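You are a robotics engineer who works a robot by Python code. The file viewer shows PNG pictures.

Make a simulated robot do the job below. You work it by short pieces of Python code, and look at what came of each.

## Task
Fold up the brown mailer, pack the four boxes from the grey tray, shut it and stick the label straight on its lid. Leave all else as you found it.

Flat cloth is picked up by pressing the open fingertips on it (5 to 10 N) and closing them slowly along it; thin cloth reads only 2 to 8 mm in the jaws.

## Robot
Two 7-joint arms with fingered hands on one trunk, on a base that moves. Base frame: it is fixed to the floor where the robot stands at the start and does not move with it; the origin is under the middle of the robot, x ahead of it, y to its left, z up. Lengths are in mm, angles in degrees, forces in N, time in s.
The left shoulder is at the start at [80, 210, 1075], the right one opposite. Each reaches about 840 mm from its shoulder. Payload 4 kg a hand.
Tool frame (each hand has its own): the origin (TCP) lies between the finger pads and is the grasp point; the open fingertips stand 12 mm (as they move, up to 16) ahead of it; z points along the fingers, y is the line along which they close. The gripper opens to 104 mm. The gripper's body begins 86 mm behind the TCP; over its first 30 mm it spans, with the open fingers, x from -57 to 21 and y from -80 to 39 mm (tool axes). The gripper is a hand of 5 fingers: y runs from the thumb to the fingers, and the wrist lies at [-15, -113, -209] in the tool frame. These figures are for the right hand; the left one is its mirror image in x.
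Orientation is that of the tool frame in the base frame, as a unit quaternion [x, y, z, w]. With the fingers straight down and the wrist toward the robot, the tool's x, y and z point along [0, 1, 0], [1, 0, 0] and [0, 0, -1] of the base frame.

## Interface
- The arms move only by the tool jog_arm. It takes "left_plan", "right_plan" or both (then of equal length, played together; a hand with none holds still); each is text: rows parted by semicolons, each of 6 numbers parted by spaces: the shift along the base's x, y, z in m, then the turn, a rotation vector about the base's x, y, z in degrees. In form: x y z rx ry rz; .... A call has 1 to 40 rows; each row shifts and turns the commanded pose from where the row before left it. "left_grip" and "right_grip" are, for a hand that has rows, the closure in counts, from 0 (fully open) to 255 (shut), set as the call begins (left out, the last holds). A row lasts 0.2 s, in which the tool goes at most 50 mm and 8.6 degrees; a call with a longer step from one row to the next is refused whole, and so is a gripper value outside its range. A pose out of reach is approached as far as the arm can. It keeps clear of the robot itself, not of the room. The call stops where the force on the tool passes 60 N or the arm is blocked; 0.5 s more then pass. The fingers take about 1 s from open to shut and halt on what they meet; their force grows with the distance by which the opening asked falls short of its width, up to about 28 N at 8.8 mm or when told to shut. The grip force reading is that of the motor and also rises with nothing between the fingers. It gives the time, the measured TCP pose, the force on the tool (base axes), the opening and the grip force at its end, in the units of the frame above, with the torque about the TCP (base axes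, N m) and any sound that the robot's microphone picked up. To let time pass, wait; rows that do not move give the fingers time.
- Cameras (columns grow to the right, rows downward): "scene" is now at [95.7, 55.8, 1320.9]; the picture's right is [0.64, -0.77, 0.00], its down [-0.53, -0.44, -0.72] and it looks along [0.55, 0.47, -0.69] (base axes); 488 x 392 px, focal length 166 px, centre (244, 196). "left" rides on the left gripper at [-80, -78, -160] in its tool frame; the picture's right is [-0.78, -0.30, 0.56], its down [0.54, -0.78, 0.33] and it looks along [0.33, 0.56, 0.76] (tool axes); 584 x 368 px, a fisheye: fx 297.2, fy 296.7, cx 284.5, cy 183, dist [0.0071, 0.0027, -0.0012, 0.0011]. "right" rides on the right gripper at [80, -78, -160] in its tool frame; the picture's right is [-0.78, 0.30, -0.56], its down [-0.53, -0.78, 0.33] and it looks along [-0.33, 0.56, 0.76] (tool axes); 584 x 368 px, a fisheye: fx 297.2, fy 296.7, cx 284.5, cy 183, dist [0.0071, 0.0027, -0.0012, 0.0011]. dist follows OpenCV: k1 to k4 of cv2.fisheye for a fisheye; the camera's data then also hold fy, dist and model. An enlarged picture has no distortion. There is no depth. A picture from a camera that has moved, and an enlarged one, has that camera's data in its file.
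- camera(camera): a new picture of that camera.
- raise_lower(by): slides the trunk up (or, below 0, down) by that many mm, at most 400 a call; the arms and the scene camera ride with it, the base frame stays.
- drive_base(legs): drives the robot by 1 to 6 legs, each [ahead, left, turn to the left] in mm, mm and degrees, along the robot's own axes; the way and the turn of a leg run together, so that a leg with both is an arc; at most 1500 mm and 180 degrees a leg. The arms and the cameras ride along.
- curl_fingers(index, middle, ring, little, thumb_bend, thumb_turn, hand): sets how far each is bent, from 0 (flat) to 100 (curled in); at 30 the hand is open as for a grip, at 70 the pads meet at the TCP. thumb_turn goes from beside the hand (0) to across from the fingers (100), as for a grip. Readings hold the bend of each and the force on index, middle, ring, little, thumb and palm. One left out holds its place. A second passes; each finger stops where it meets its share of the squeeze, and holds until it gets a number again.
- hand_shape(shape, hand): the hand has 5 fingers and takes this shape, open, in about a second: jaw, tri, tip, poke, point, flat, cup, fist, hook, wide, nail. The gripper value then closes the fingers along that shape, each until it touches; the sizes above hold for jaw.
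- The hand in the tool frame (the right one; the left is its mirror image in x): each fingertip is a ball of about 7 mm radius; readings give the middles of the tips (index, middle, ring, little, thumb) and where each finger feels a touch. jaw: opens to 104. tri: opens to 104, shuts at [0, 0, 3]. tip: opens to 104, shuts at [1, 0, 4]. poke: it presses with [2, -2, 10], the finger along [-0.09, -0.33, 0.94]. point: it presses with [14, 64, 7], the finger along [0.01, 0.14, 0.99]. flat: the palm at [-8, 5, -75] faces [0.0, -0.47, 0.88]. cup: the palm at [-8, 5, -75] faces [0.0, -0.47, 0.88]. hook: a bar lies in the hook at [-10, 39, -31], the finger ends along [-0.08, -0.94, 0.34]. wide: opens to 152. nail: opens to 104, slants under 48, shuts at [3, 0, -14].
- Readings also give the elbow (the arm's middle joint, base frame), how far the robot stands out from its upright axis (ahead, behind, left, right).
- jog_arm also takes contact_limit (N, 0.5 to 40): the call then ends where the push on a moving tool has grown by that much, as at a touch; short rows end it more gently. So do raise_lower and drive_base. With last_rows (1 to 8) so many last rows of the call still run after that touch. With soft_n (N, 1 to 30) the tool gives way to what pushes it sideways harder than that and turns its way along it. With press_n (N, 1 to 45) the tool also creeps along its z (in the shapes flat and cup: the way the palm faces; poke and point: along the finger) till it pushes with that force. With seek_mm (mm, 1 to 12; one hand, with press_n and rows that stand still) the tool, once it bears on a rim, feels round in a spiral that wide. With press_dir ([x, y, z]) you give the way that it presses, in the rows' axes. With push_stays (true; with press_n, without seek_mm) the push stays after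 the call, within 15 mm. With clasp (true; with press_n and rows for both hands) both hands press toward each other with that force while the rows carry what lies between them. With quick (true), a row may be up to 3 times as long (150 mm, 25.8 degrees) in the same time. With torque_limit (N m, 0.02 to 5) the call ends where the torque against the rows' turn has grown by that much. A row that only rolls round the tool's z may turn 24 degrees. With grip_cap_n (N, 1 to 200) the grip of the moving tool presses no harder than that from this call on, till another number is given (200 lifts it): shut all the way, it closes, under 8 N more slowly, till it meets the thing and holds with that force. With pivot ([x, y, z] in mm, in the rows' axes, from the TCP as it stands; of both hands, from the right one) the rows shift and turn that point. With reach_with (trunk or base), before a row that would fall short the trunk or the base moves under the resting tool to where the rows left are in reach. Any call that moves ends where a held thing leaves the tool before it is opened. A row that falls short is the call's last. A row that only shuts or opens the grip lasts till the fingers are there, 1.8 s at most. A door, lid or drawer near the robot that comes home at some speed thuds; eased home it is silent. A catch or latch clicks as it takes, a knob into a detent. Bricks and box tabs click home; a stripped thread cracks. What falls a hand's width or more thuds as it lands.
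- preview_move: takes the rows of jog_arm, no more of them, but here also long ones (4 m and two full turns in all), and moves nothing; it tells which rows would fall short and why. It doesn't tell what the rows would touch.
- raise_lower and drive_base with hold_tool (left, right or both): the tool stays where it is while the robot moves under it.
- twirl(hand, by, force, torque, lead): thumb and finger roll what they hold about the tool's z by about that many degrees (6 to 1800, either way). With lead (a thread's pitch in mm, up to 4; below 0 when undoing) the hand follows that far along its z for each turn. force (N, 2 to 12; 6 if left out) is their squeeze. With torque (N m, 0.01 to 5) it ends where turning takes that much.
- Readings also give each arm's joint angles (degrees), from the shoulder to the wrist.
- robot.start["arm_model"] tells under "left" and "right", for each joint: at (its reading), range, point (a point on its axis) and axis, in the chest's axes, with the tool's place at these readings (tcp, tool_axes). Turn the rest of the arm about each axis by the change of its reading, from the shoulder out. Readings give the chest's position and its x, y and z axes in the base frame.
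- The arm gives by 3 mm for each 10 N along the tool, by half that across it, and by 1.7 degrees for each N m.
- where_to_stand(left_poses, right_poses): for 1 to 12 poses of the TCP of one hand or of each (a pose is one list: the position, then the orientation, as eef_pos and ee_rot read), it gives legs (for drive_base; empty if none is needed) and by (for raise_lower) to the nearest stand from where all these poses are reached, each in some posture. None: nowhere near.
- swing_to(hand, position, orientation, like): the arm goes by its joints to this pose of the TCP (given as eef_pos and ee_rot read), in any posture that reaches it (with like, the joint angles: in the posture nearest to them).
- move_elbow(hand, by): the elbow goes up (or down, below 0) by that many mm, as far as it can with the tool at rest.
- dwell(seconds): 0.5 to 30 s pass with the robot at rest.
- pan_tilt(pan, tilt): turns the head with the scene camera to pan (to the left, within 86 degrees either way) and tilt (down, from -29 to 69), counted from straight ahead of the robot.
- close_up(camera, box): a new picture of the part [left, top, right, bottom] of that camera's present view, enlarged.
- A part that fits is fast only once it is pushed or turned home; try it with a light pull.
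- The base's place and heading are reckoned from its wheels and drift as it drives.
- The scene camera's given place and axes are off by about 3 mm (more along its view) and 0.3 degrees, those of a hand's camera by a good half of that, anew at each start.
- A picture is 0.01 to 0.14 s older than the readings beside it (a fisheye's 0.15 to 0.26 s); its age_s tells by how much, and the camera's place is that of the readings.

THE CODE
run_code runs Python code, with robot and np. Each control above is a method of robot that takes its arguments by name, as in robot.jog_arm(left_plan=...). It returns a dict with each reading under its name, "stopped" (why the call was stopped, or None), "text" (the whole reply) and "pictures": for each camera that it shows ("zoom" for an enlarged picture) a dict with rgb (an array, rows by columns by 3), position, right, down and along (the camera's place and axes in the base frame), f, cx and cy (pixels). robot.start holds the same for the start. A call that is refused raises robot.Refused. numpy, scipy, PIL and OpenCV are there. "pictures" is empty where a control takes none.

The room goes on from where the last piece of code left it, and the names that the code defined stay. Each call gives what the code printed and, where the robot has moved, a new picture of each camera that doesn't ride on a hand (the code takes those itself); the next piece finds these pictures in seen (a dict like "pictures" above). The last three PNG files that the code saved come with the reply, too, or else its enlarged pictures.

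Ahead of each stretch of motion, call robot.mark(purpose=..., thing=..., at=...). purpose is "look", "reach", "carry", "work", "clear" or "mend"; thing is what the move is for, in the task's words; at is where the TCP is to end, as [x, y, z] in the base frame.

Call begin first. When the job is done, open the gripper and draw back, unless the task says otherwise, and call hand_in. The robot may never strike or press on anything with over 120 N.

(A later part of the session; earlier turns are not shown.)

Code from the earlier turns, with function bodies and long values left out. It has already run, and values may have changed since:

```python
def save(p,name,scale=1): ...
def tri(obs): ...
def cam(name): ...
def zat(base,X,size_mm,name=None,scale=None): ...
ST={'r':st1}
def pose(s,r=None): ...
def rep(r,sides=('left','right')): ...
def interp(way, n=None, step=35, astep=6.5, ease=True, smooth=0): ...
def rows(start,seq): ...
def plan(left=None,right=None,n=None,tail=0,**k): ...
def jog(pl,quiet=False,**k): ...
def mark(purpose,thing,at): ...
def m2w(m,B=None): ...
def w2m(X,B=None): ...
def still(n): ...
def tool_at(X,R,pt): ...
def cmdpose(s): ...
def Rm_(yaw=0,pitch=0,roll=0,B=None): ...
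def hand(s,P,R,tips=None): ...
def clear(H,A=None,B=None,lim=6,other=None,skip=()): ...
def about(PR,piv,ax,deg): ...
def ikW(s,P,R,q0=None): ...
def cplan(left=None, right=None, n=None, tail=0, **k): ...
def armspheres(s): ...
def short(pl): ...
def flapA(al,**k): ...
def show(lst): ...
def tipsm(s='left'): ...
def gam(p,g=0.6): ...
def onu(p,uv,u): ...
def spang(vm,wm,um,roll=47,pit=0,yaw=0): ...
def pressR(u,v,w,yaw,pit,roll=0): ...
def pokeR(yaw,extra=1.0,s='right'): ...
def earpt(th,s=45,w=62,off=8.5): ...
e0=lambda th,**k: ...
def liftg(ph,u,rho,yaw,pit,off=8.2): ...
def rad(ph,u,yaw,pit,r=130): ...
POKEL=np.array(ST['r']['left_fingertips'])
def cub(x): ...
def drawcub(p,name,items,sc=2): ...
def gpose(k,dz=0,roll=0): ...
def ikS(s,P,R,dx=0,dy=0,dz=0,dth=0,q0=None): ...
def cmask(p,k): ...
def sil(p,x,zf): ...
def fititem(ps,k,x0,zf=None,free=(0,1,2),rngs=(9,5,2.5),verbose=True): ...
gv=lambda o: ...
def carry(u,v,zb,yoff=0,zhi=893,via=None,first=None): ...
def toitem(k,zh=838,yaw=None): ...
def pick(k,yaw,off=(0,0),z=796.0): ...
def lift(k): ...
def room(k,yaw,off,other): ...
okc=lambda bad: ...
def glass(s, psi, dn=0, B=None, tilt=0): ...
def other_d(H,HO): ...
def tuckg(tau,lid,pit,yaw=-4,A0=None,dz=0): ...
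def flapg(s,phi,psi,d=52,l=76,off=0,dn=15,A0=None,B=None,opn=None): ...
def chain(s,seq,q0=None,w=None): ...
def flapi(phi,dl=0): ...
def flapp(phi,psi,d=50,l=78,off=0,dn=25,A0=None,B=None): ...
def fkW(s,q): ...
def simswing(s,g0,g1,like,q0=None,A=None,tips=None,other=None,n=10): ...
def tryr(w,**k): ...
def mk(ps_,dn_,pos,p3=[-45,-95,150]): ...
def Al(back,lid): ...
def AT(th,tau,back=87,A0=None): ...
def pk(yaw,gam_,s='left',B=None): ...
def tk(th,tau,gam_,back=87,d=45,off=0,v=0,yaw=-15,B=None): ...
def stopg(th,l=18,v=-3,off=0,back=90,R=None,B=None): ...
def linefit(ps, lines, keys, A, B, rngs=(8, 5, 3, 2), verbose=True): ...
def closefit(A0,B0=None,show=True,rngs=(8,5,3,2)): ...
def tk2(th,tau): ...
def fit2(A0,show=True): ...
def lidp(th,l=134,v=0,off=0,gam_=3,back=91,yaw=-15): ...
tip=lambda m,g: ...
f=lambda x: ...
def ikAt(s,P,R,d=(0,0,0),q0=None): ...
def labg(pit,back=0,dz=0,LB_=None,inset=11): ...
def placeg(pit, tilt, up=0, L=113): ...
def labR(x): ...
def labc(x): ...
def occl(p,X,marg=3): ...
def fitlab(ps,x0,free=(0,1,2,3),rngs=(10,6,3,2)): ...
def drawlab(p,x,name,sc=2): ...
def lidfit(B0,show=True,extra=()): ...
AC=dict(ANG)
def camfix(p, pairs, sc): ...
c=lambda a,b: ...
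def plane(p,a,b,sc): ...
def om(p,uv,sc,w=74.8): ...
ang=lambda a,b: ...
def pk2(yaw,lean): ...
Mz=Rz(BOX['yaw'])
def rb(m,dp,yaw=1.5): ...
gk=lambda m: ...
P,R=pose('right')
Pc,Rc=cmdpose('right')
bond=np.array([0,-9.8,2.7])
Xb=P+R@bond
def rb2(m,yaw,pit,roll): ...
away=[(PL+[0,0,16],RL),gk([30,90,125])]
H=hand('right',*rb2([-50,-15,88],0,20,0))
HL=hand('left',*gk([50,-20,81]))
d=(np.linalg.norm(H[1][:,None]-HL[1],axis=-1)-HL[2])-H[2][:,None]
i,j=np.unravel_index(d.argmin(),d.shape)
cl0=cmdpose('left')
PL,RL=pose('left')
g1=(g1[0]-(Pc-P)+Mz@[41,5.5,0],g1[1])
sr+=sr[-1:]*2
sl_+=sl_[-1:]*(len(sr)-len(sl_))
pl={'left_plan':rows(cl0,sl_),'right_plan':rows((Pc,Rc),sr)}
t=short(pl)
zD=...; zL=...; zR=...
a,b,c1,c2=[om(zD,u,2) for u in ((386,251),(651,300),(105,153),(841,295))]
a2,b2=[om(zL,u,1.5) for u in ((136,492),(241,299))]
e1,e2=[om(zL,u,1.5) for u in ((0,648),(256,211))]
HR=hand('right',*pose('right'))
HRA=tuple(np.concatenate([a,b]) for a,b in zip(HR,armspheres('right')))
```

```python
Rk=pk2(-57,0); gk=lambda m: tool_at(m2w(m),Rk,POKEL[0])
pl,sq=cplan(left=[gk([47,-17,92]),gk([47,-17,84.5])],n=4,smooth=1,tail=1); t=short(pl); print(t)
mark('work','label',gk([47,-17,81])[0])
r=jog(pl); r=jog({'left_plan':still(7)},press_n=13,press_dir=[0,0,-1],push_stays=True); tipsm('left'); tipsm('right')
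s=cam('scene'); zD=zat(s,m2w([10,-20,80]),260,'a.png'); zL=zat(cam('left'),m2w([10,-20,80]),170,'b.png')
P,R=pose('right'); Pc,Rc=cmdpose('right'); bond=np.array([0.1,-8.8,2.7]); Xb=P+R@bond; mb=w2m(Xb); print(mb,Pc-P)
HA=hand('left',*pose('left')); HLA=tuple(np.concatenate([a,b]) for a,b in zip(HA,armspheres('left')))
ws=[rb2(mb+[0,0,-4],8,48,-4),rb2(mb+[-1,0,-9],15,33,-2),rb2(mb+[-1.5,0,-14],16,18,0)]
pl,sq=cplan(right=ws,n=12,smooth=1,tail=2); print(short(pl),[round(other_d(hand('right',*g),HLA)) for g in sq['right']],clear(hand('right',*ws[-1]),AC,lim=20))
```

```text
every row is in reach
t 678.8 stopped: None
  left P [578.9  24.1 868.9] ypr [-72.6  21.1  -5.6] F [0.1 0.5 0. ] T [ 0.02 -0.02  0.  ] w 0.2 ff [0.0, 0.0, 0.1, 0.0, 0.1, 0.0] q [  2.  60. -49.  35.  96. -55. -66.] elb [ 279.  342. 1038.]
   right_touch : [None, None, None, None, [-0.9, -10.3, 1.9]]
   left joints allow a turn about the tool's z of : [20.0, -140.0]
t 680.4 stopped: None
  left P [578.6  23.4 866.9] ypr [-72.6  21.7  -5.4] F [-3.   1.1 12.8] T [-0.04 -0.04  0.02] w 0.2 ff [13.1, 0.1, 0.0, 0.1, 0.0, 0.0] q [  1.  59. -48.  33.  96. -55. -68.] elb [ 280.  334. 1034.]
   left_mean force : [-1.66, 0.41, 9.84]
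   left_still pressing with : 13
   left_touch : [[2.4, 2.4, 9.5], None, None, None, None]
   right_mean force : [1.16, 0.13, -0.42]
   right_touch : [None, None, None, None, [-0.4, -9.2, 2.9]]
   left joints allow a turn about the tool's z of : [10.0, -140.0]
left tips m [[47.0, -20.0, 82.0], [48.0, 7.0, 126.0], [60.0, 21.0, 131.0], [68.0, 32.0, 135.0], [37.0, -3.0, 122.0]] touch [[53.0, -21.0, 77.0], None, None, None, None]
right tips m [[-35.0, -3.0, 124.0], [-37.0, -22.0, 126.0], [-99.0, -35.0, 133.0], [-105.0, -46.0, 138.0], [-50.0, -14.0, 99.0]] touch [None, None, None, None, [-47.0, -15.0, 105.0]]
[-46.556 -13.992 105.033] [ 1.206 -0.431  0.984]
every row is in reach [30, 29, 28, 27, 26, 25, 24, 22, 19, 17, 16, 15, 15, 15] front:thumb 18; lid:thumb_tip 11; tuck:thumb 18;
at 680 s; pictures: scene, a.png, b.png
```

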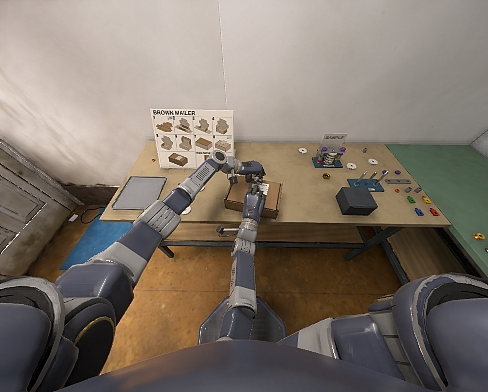

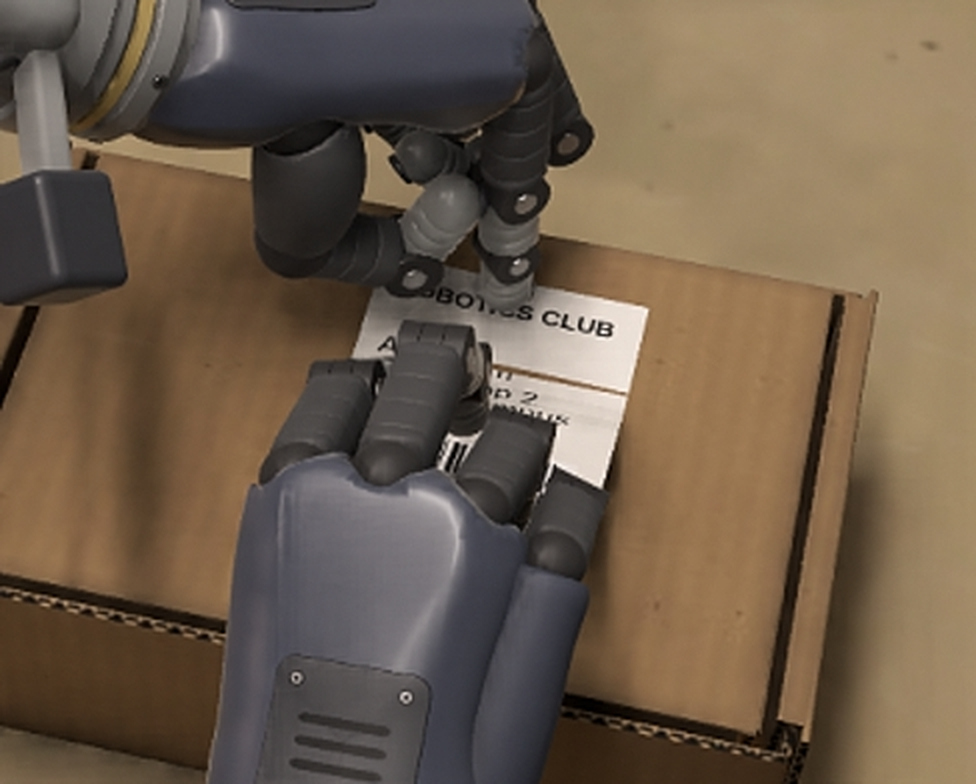

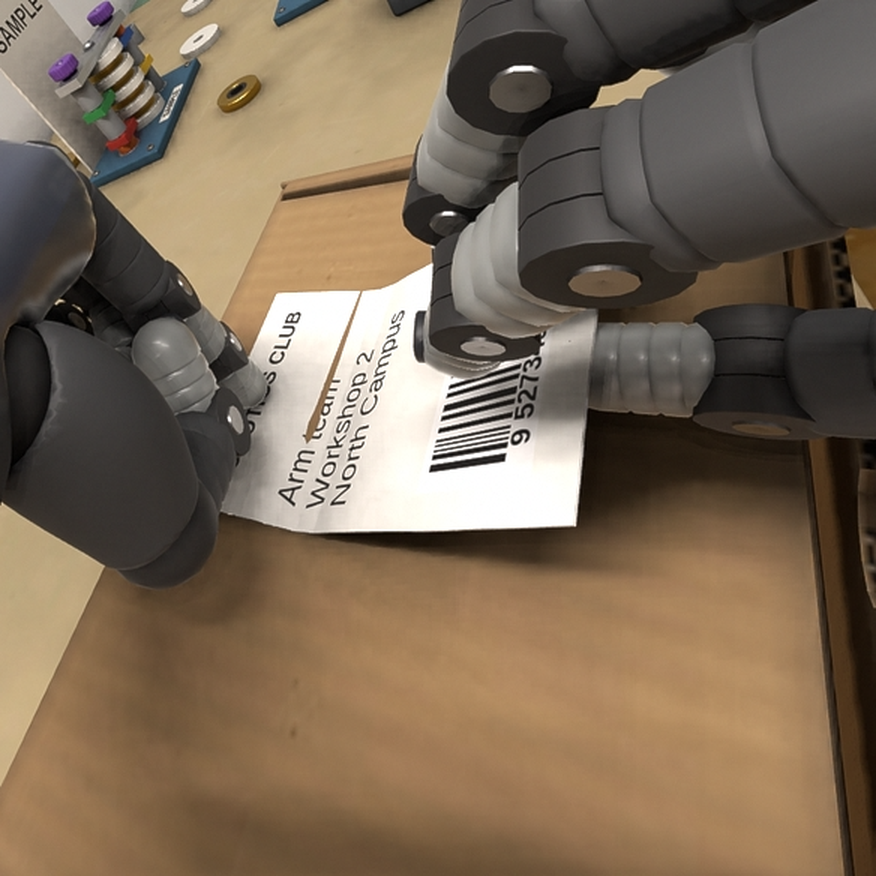

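```python
mark('clear','label',ws[-1][0])
r=jog(pl); rep(r,['left']); tipsm('right')
s=cam('scene'); zD=zat(s,m2w([0,-20,80]),260,'a.png'); zL=zat(cam('left'),m2w([-10,-20,80]),150,'b.png'); zR=zat(cam('right'),m2w([-15,-20,80]),170,'c.png')
```

```text
t 684.0 stopped: None
  right P [493.8  51.4 879.3] ypr [ 1.4 18.1  0.4] F [0.8 0.5 0.1] T [-0.04 -0.02  0.01] w 13.2 ff [0.0, 0.0, 0.0, 0.0, 0.0, 0.0] q [ 97. -46. -90. 100. -29. -45. -22.] elb [ 35. 114. 989.]
   left_mean force : [-2.99, 0.98, 12.66]
   left_still pressing with : 13
   left_touch : [[3.3, 3.1, 10.0], None, None, None, None]
   right_mean force : [0.27, 0.19, 0.15]
   right joints allow a turn about the tool's z of : [70.0, -20.0]
t 684.0 stopped: None
  left P [578.3  23.5 866.8] ypr [-72.6  21.7  -5.4] F [-1.6  3.  12.7] T [-0.07 -0.05  0.01] w 0.2 ff [12.9, 0.0, 0.0, 0.0, 0.0, 0.1] q [  1.  59. -48.  34.  96. -55. -68.] elb [ 277.  337. 1033.]
   left_mean force : [-2.99, 0.98, 12.66]
   left_still pressing with : 13
   left_touch : [[3.3, 3.1, 10.0], None, None, None, None]
   right_mean force : [0.27, 0.19, 0.15]
   right joints allow a turn about the tool's z of : [70.0, -20.0]
right tips m [[-28.0, 1.0, 98.0], [-24.0, -17.0, 98.0], [-56.0, -43.0, 147.0], [-55.0, -55.0, 154.0], [-53.0, -15.0, 89.0]] touch []
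at 684 s; pictures: scene, a.png, b.png, c.png
```

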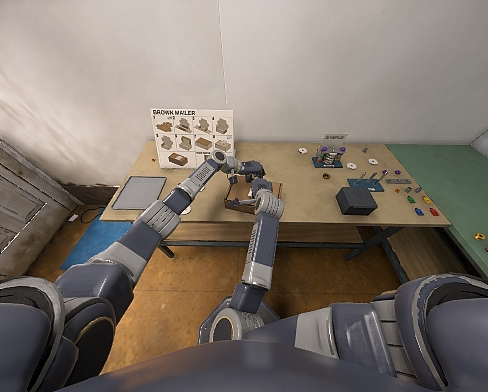

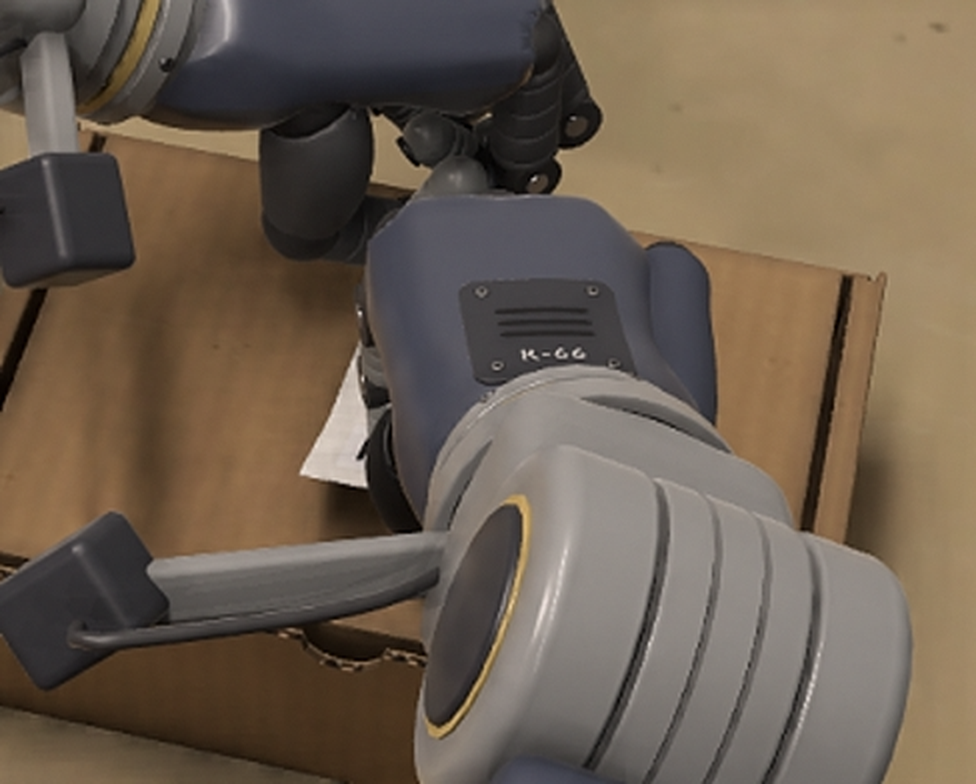

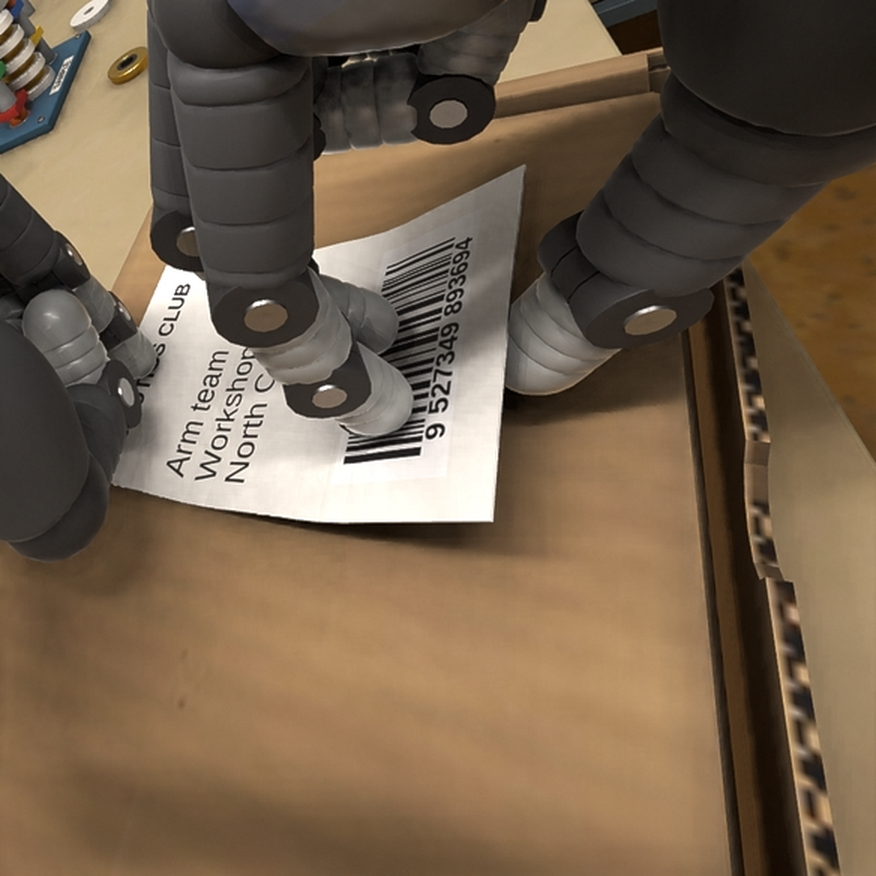

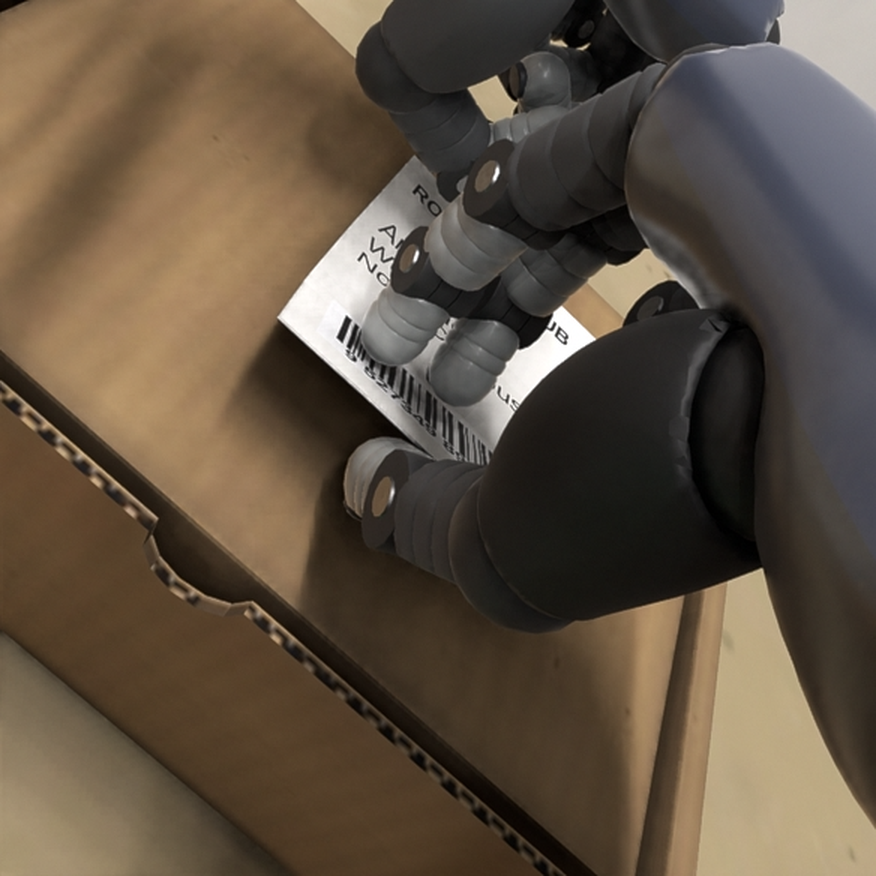

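```python
ps=cam('scene'); pr=cam('right'); pl_=cam('left')
zat(ps,m2w([0,-20,80]),260,'a.png',2); save(pr,'b.png',2); save(pl_,'c.png',2)
rep(ST['r']); tipsm('right'); tipsm('left')
```

```text
t 684.0 stopped: None
  left P [578.3  23.5 866.8] ypr [-72.6  21.7  -5.4] F [-1.6  3.  12.7] T [-0.07 -0.05  0.01] w 0.2 ff [12.9, 0.0, 0.0, 0.0, 0.0, 0.1] q [  1.  59. -48.  34.  96. -55. -68.] elb [ 277.  337. 1033.]
  right P [493.8  51.4 879.3] ypr [ 1.4 18.1  0.4] F [0.8 0.5 0.1] T [-0.04 -0.02  0.01] w 13.2 ff [0.0, 0.0, 0.0, 0.0, 0.0, 0.0] q [ 97. -46. -90. 100. -29. -45. -22.] elb [ 35. 114. 989.]
   left_mean force : [-2.99, 0.98, 12.66]
   left_still pressing with : 13
   left_touch : [[3.3, 3.1, 10.0], None, None, None, None]
   right_mean force : [0.27, 0.19, 0.15]
   right joints allow a turn about the tool's z of : [70.0, -20.0]
right tips m [[-28.0, 1.0, 98.0], [-24.0, -17.0, 98.0], [-56.0, -43.0, 147.0], [-55.0, -55.0, 154.0], [-53.0, -15.0, 89.0]] touch []
left tips m [[48.0, -21.0, 83.0], [48.0, 7.0, 126.0], [60.0, 21.0, 130.0], [67.0, 32.0, 135.0], [37.0, -3.0, 122.0]] touch [[54.0, -22.0, 76.0], None, None, None, None]
at 684 s; pictures: a.png, b.png, c.png
```

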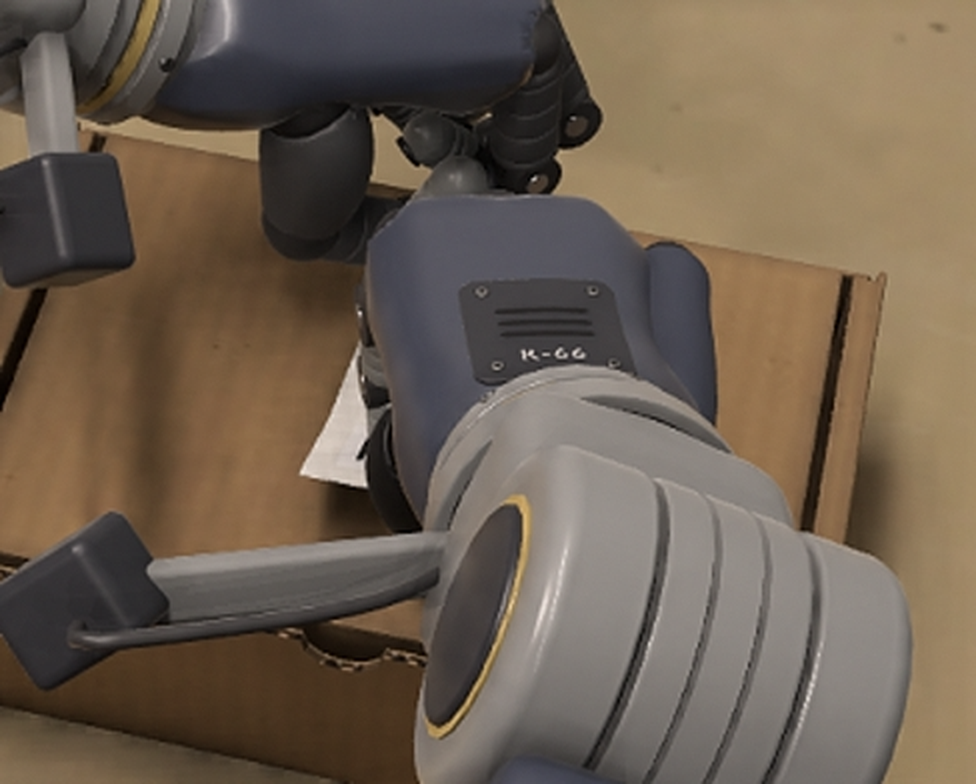

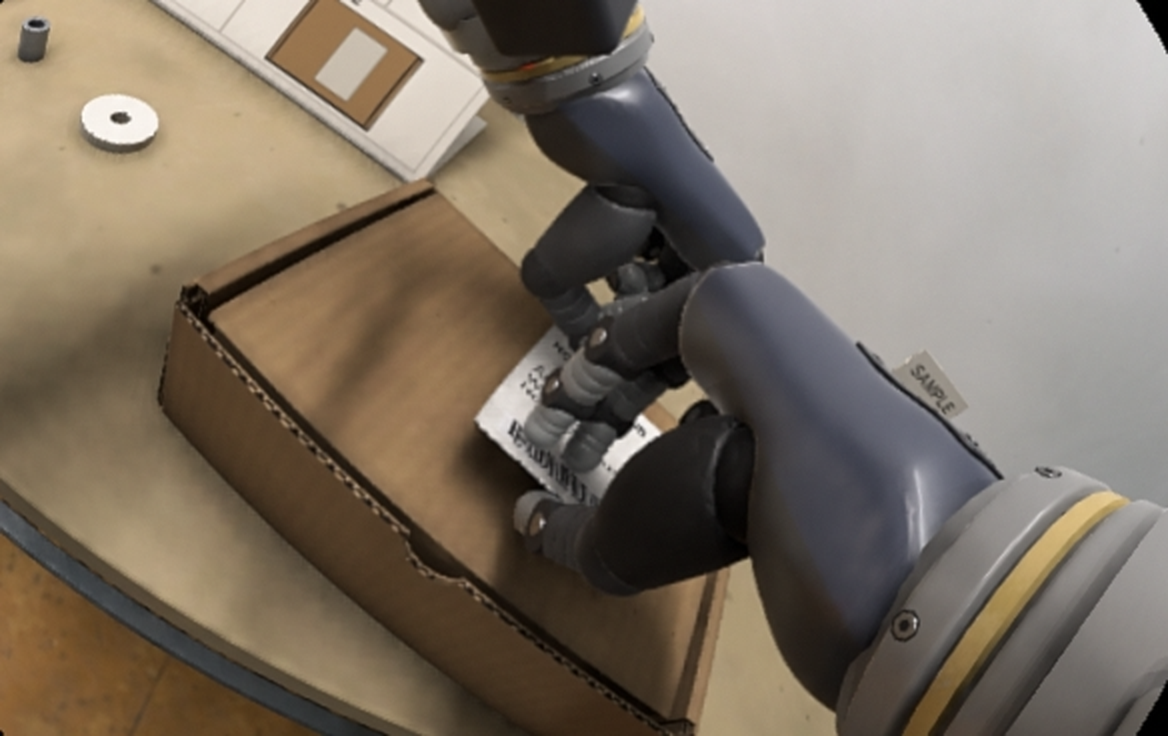

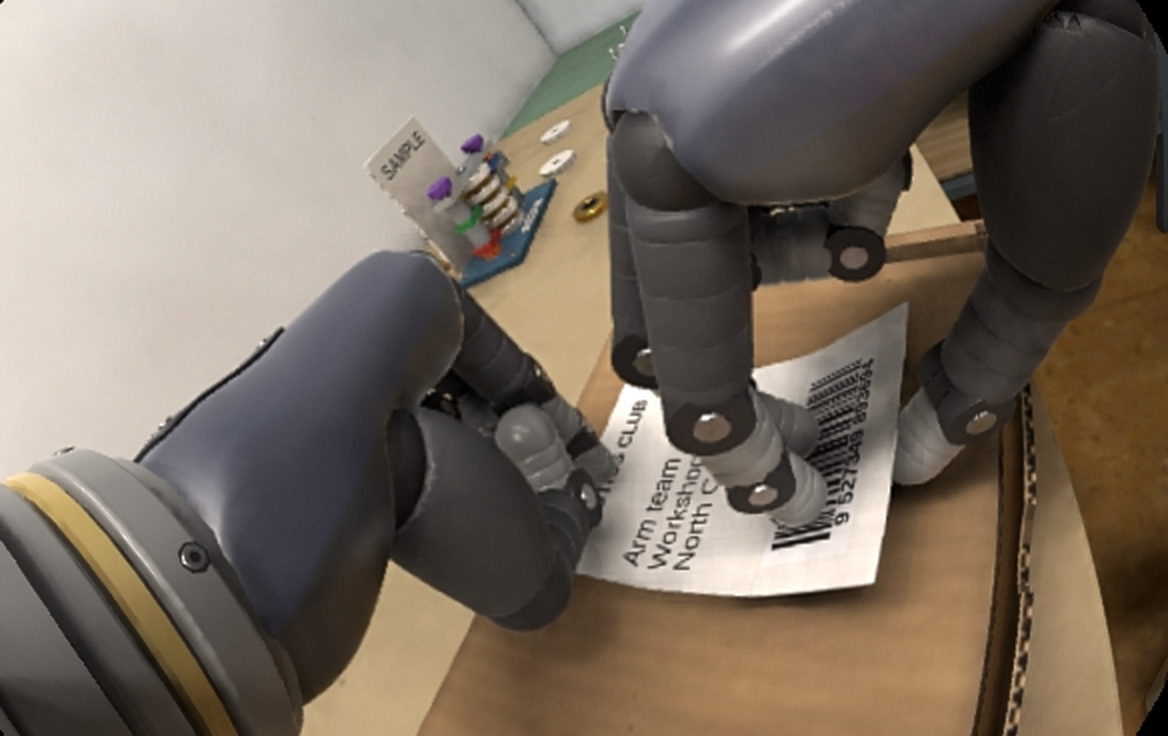

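```python
P,R=pose('right'); du=m2w([1,0,0])-m2w([0,0,0])
G=(P-12*du,R)
pl,sq=plan(right=[G],n=4,tail=1); print(short(pl))
mark('clear','label',G[0])
r=jog(pl,contact_limit=3); tipsm('right'); rep(r,['left'])
pr=cam('right'); pl_=cam('left'); save(pr,'b.png',2); save(pl_,'c.png',2)
```

```text
every row is in reach
t 685.2 stopped: None
  right P [482.3  53.7 879.5] ypr [ 1.4 18.2  0.4] F [ 0.5  1.1 -0.5] T [-0.01 -0.   -0.02] w 13.2 ff [0.0, 0.0, 0.0, 0.1, 0.1, 0.0] q [ 94. -46. -89. 102. -29. -44. -20.] elb [ 22. 112. 989.]
   left_still pressing with : 13
   left_touch : [[2.8, 3.3, 9.9], None, None, None, None]
   right joints allow a turn about the tool's z of : [20.0, -30.0]
right tips m [[-40.0, 0.0, 98.0], [-35.0, -18.0, 98.0], [-68.0, -44.0, 147.0], [-66.0, -56.0, 154.0], [-64.0, -16.0, 89.0]] touch []
t 685.2 stopped: None
  left P [578.2  23.6 866.8] ypr [-72.6  21.7  -5.4] F [-2.3  1.7 13.1] T [-0.04 -0.02 -0.01] w 0.2 ff [12.8, 0.0, 0.0, 0.1, 0.1, 0.0] q [  1.  59. -48.  34.  96. -55. -68.] elb [ 277.  337. 1033.]
   left_still pressing with : 13
   left_touch : [[2.8, 3.3, 9.9], None, None, None, None]
   right joints allow a turn about the tool's z of : [20.0, -30.0]
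at 685 s; pictures: scene, b.png, c.png
```

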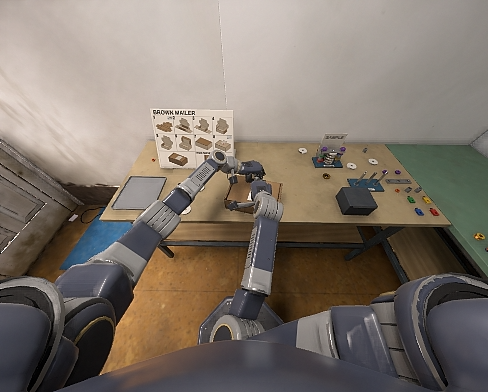

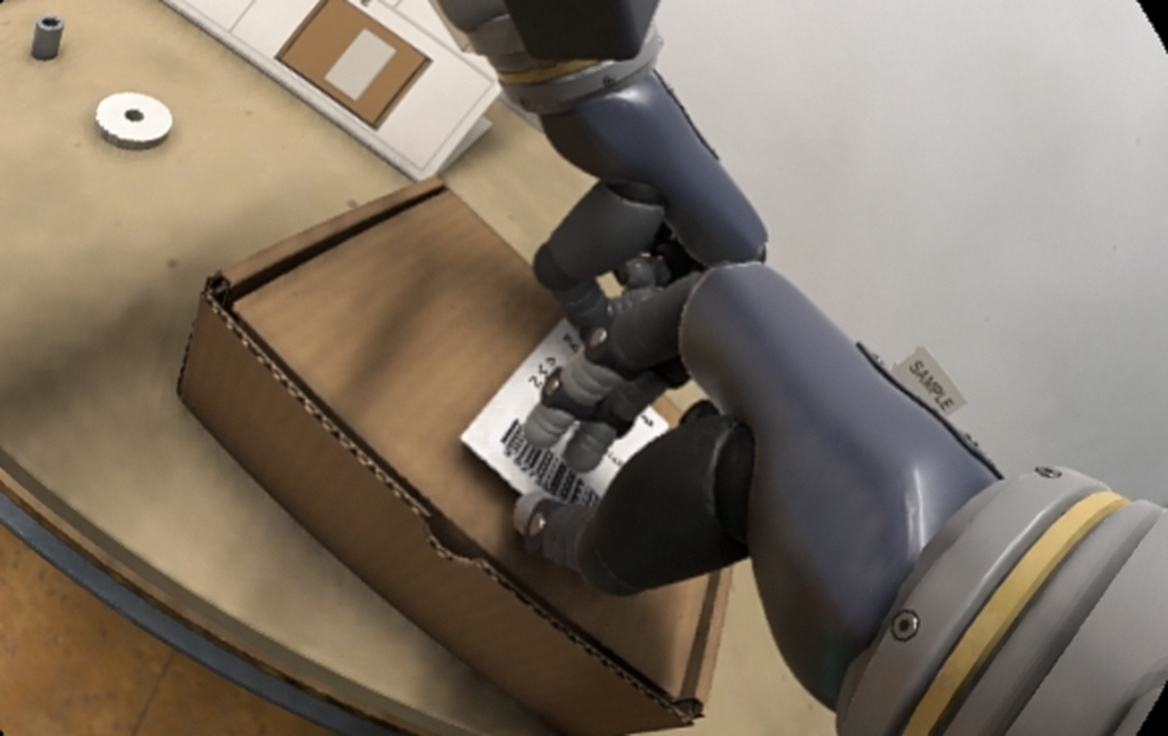

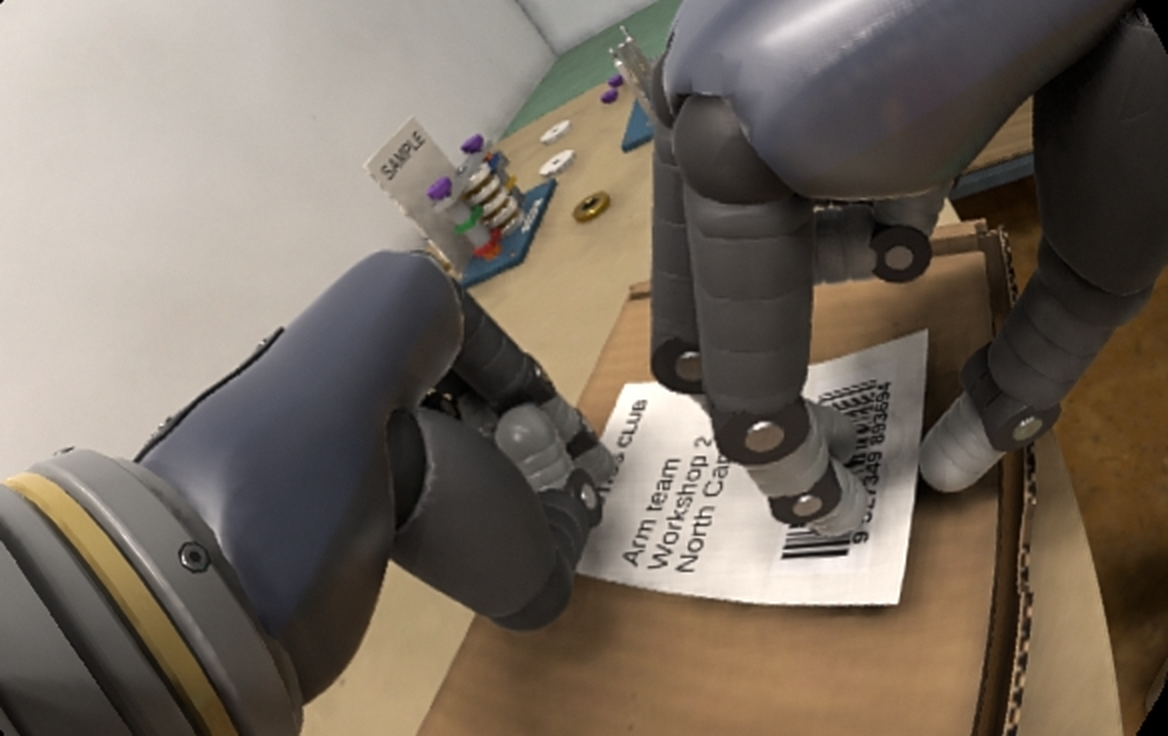

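```python
pl_=cam('left'); pr=cam('right'); ps=cam('scene')
zat(pl_,m2w([-55,-16,84]),80,'a.png',2); zat(pr,m2w([-55,-5,84]),80,'b.png',2); zat(ps,m2w([-40,0,80]),140,'c.png',2)
```

```text
at 685 s; pictures: a.png, b.png, c.png
```

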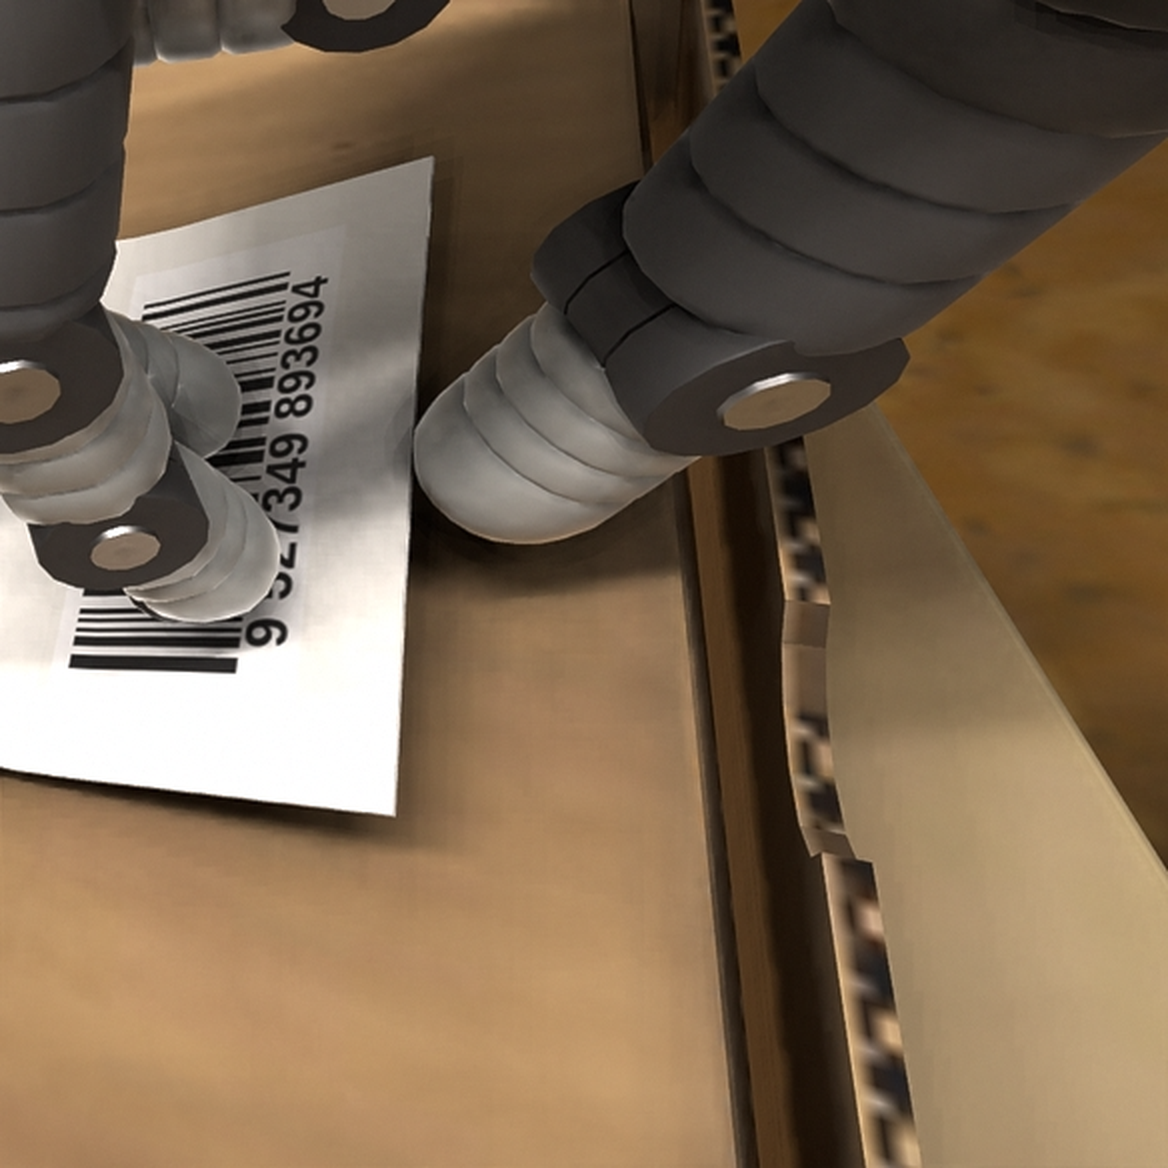

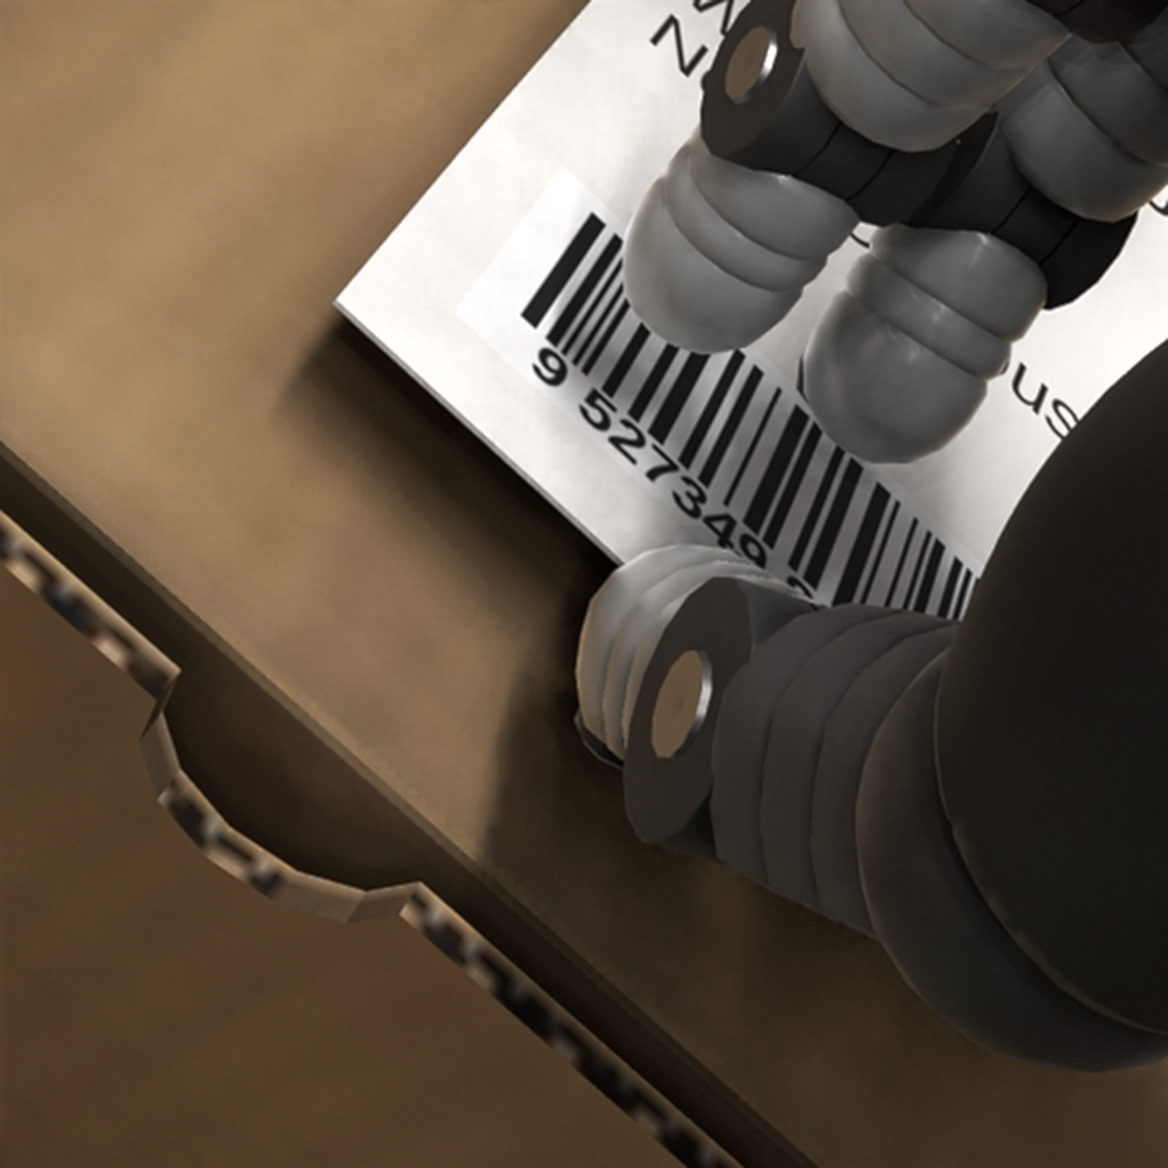

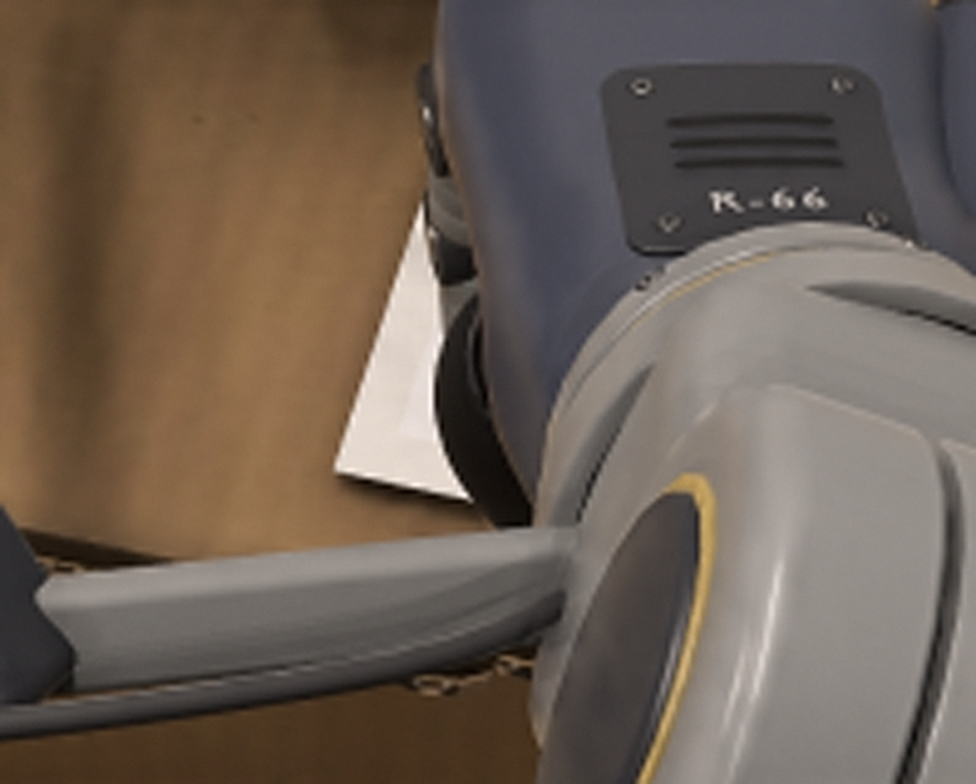

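```python
za=zat(pl_,m2w([-55,-16,84]),80,'a.png',2); zb=zat(pr,m2w([-55,-5,84]),80,'b.png',2); zc=zat(ps,m2w([-40,0,80]),140,'c.png',2)
print(za['rgb'].shape,zb['rgb'].shape,zc['rgb'].shape)
import os
for f in 'abc': os.remove(f+'.png')
```

```text
(obs)
(584, 584, 3) (584, 584, 3) (392, 488, 3)
at 685 s; pictures: 2117_zoom.png, 2118_zoom.png, 2119_zoom.png
```

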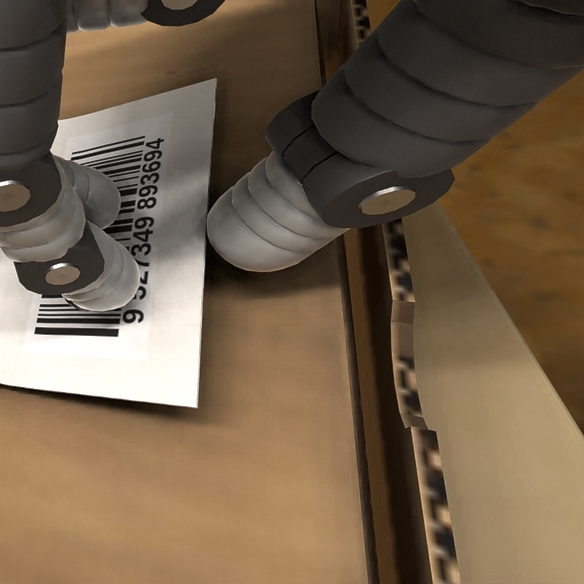

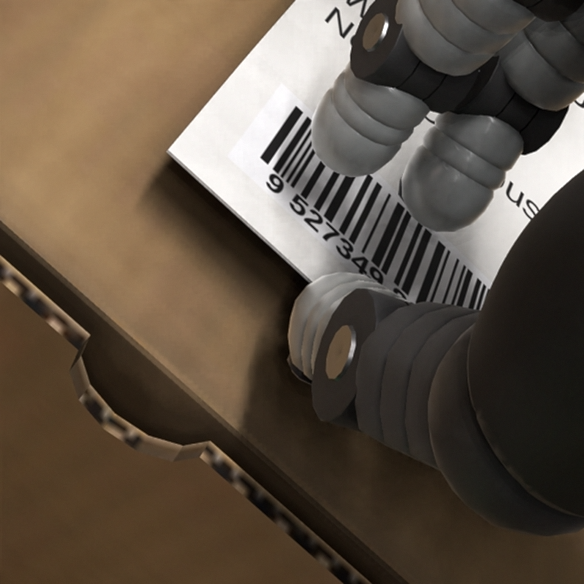

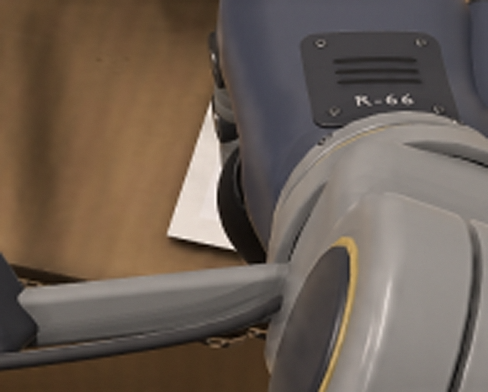

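```python
X,res=tri([(za,np.array([395,817])/2),(zb,np.array([335,303])/2)]); print(np.round(w2m(X),1),res)
X,res=tri([(za,np.array([395,817])/2),(zb,np.array([335,303])/2),(zc,np.array([334,471])/2)]); print(np.round(w2m(X),1),res)
for w in (74,78,82,86): print(w,np.round(om(za,(395,817),2,w),1),np.round(om(za,(433,157),2,w),1))
print(np.round(w2m(za['position'])),np.round(w2m(zb['position'])))
print(bond)
print(ST['r']['right_fingertips'])
```

```text
[-55.   18.9  85.7] [2.791 2.791]
[-56.   18.5  81.9] [4.259 3.385 4.831]
74 [-51.9  12.1  74. ] [-53.3 -72.   74. ]
78 [-52.6  13.5  78. ] [-54.  -68.1  78. ]
82 [-53.3  14.8  82. ] [-54.6 -64.2  82. ]
86 [-54.1  16.2  86. ] [-55.3 -60.4  86. ]
[-76.  58. 208.] [-192.   32.  226.]
[ 0.1 -8.8  2.7]
[[9.0, 14.3, 4.0], [-9.7, 13.8, 3.5], [-25.4, -7.5, -54.6], [-37.5, -7.1, -61.8], [0.0, -14.9, 3.9]]
at 685 s; pictures: none, as the robot has not moved
```

```python
P,R=pose('right')
G=(P-8*du+np.array([0,0,-1.0]),R)
pl,sq=plan(right=[G],n=5,tail=2); print(short(pl))
mark('clear','label',G[0])
r=jog(pl,contact_limit=2.5); tipsm('right'); rep(r,['left'])
pr=cam('right'); pl_=cam('left'); zb=zat(pr,m2w([-55,-5,84]),100,'b.png',1.5); za=zat(pl_,m2w([-35,-16,84]),140,'c.png',2)
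```

```text
every row is in reach
t 686.8 stopped: None
  right P [473.5  55.8 877. ] ypr [ 1.4 18.1  0.5] F [-0.1  0.5 -0.2] T [ 0.01 -0.03 -0.01] w 13.2 ff [0.0, 0.0, 0.1, 0.0, 0.0, 0.0] q [ 91. -46. -87. 103. -30. -44. -20.] elb [ 16. 109. 988.]
   left_mean force : [-2.81, 1.07, 13.14]
   left_still pressing with : 13
   left_touch : [[3.1, 2.8, 10.2], None, None, None, None]
   right_mean force : [-0.22, -0.17, -0.29]
   right joints allow a turn about the tool's z of : [20.0, -30.0]
right tips m [[-49.0, 0.0, 96.0], [-44.0, -18.0, 96.0], [-77.0, -44.0, 144.0], [-75.0, -56.0, 151.0], [-73.0, -16.0, 87.0]] touch []
t 686.8 stopped: None
  left P [578.3  23.5 866.8] ypr [-72.6  21.7  -5.4] F [-2.1  2.2 12.9] T [-0.07 -0.   -0.02] w 0.2 ff [12.8, 0.0, 0.0, 0.1, 0.0, 0.0] q [  1.  59. -48.  34.  96. -55. -68.] elb [ 278.  336. 1032.]
   left_mean force : [-2.81, 1.07, 13.14]
   left_still pressing with : 13
   left_touch : [[3.1, 2.8, 10.2], None, None, None, None]
   right_mean force : [-0.22, -0.17, -0.29]
   right joints allow a turn about the tool's z of : [20.0, -30.0]
at 687 s; pictures: scene, b.png, c.png
```

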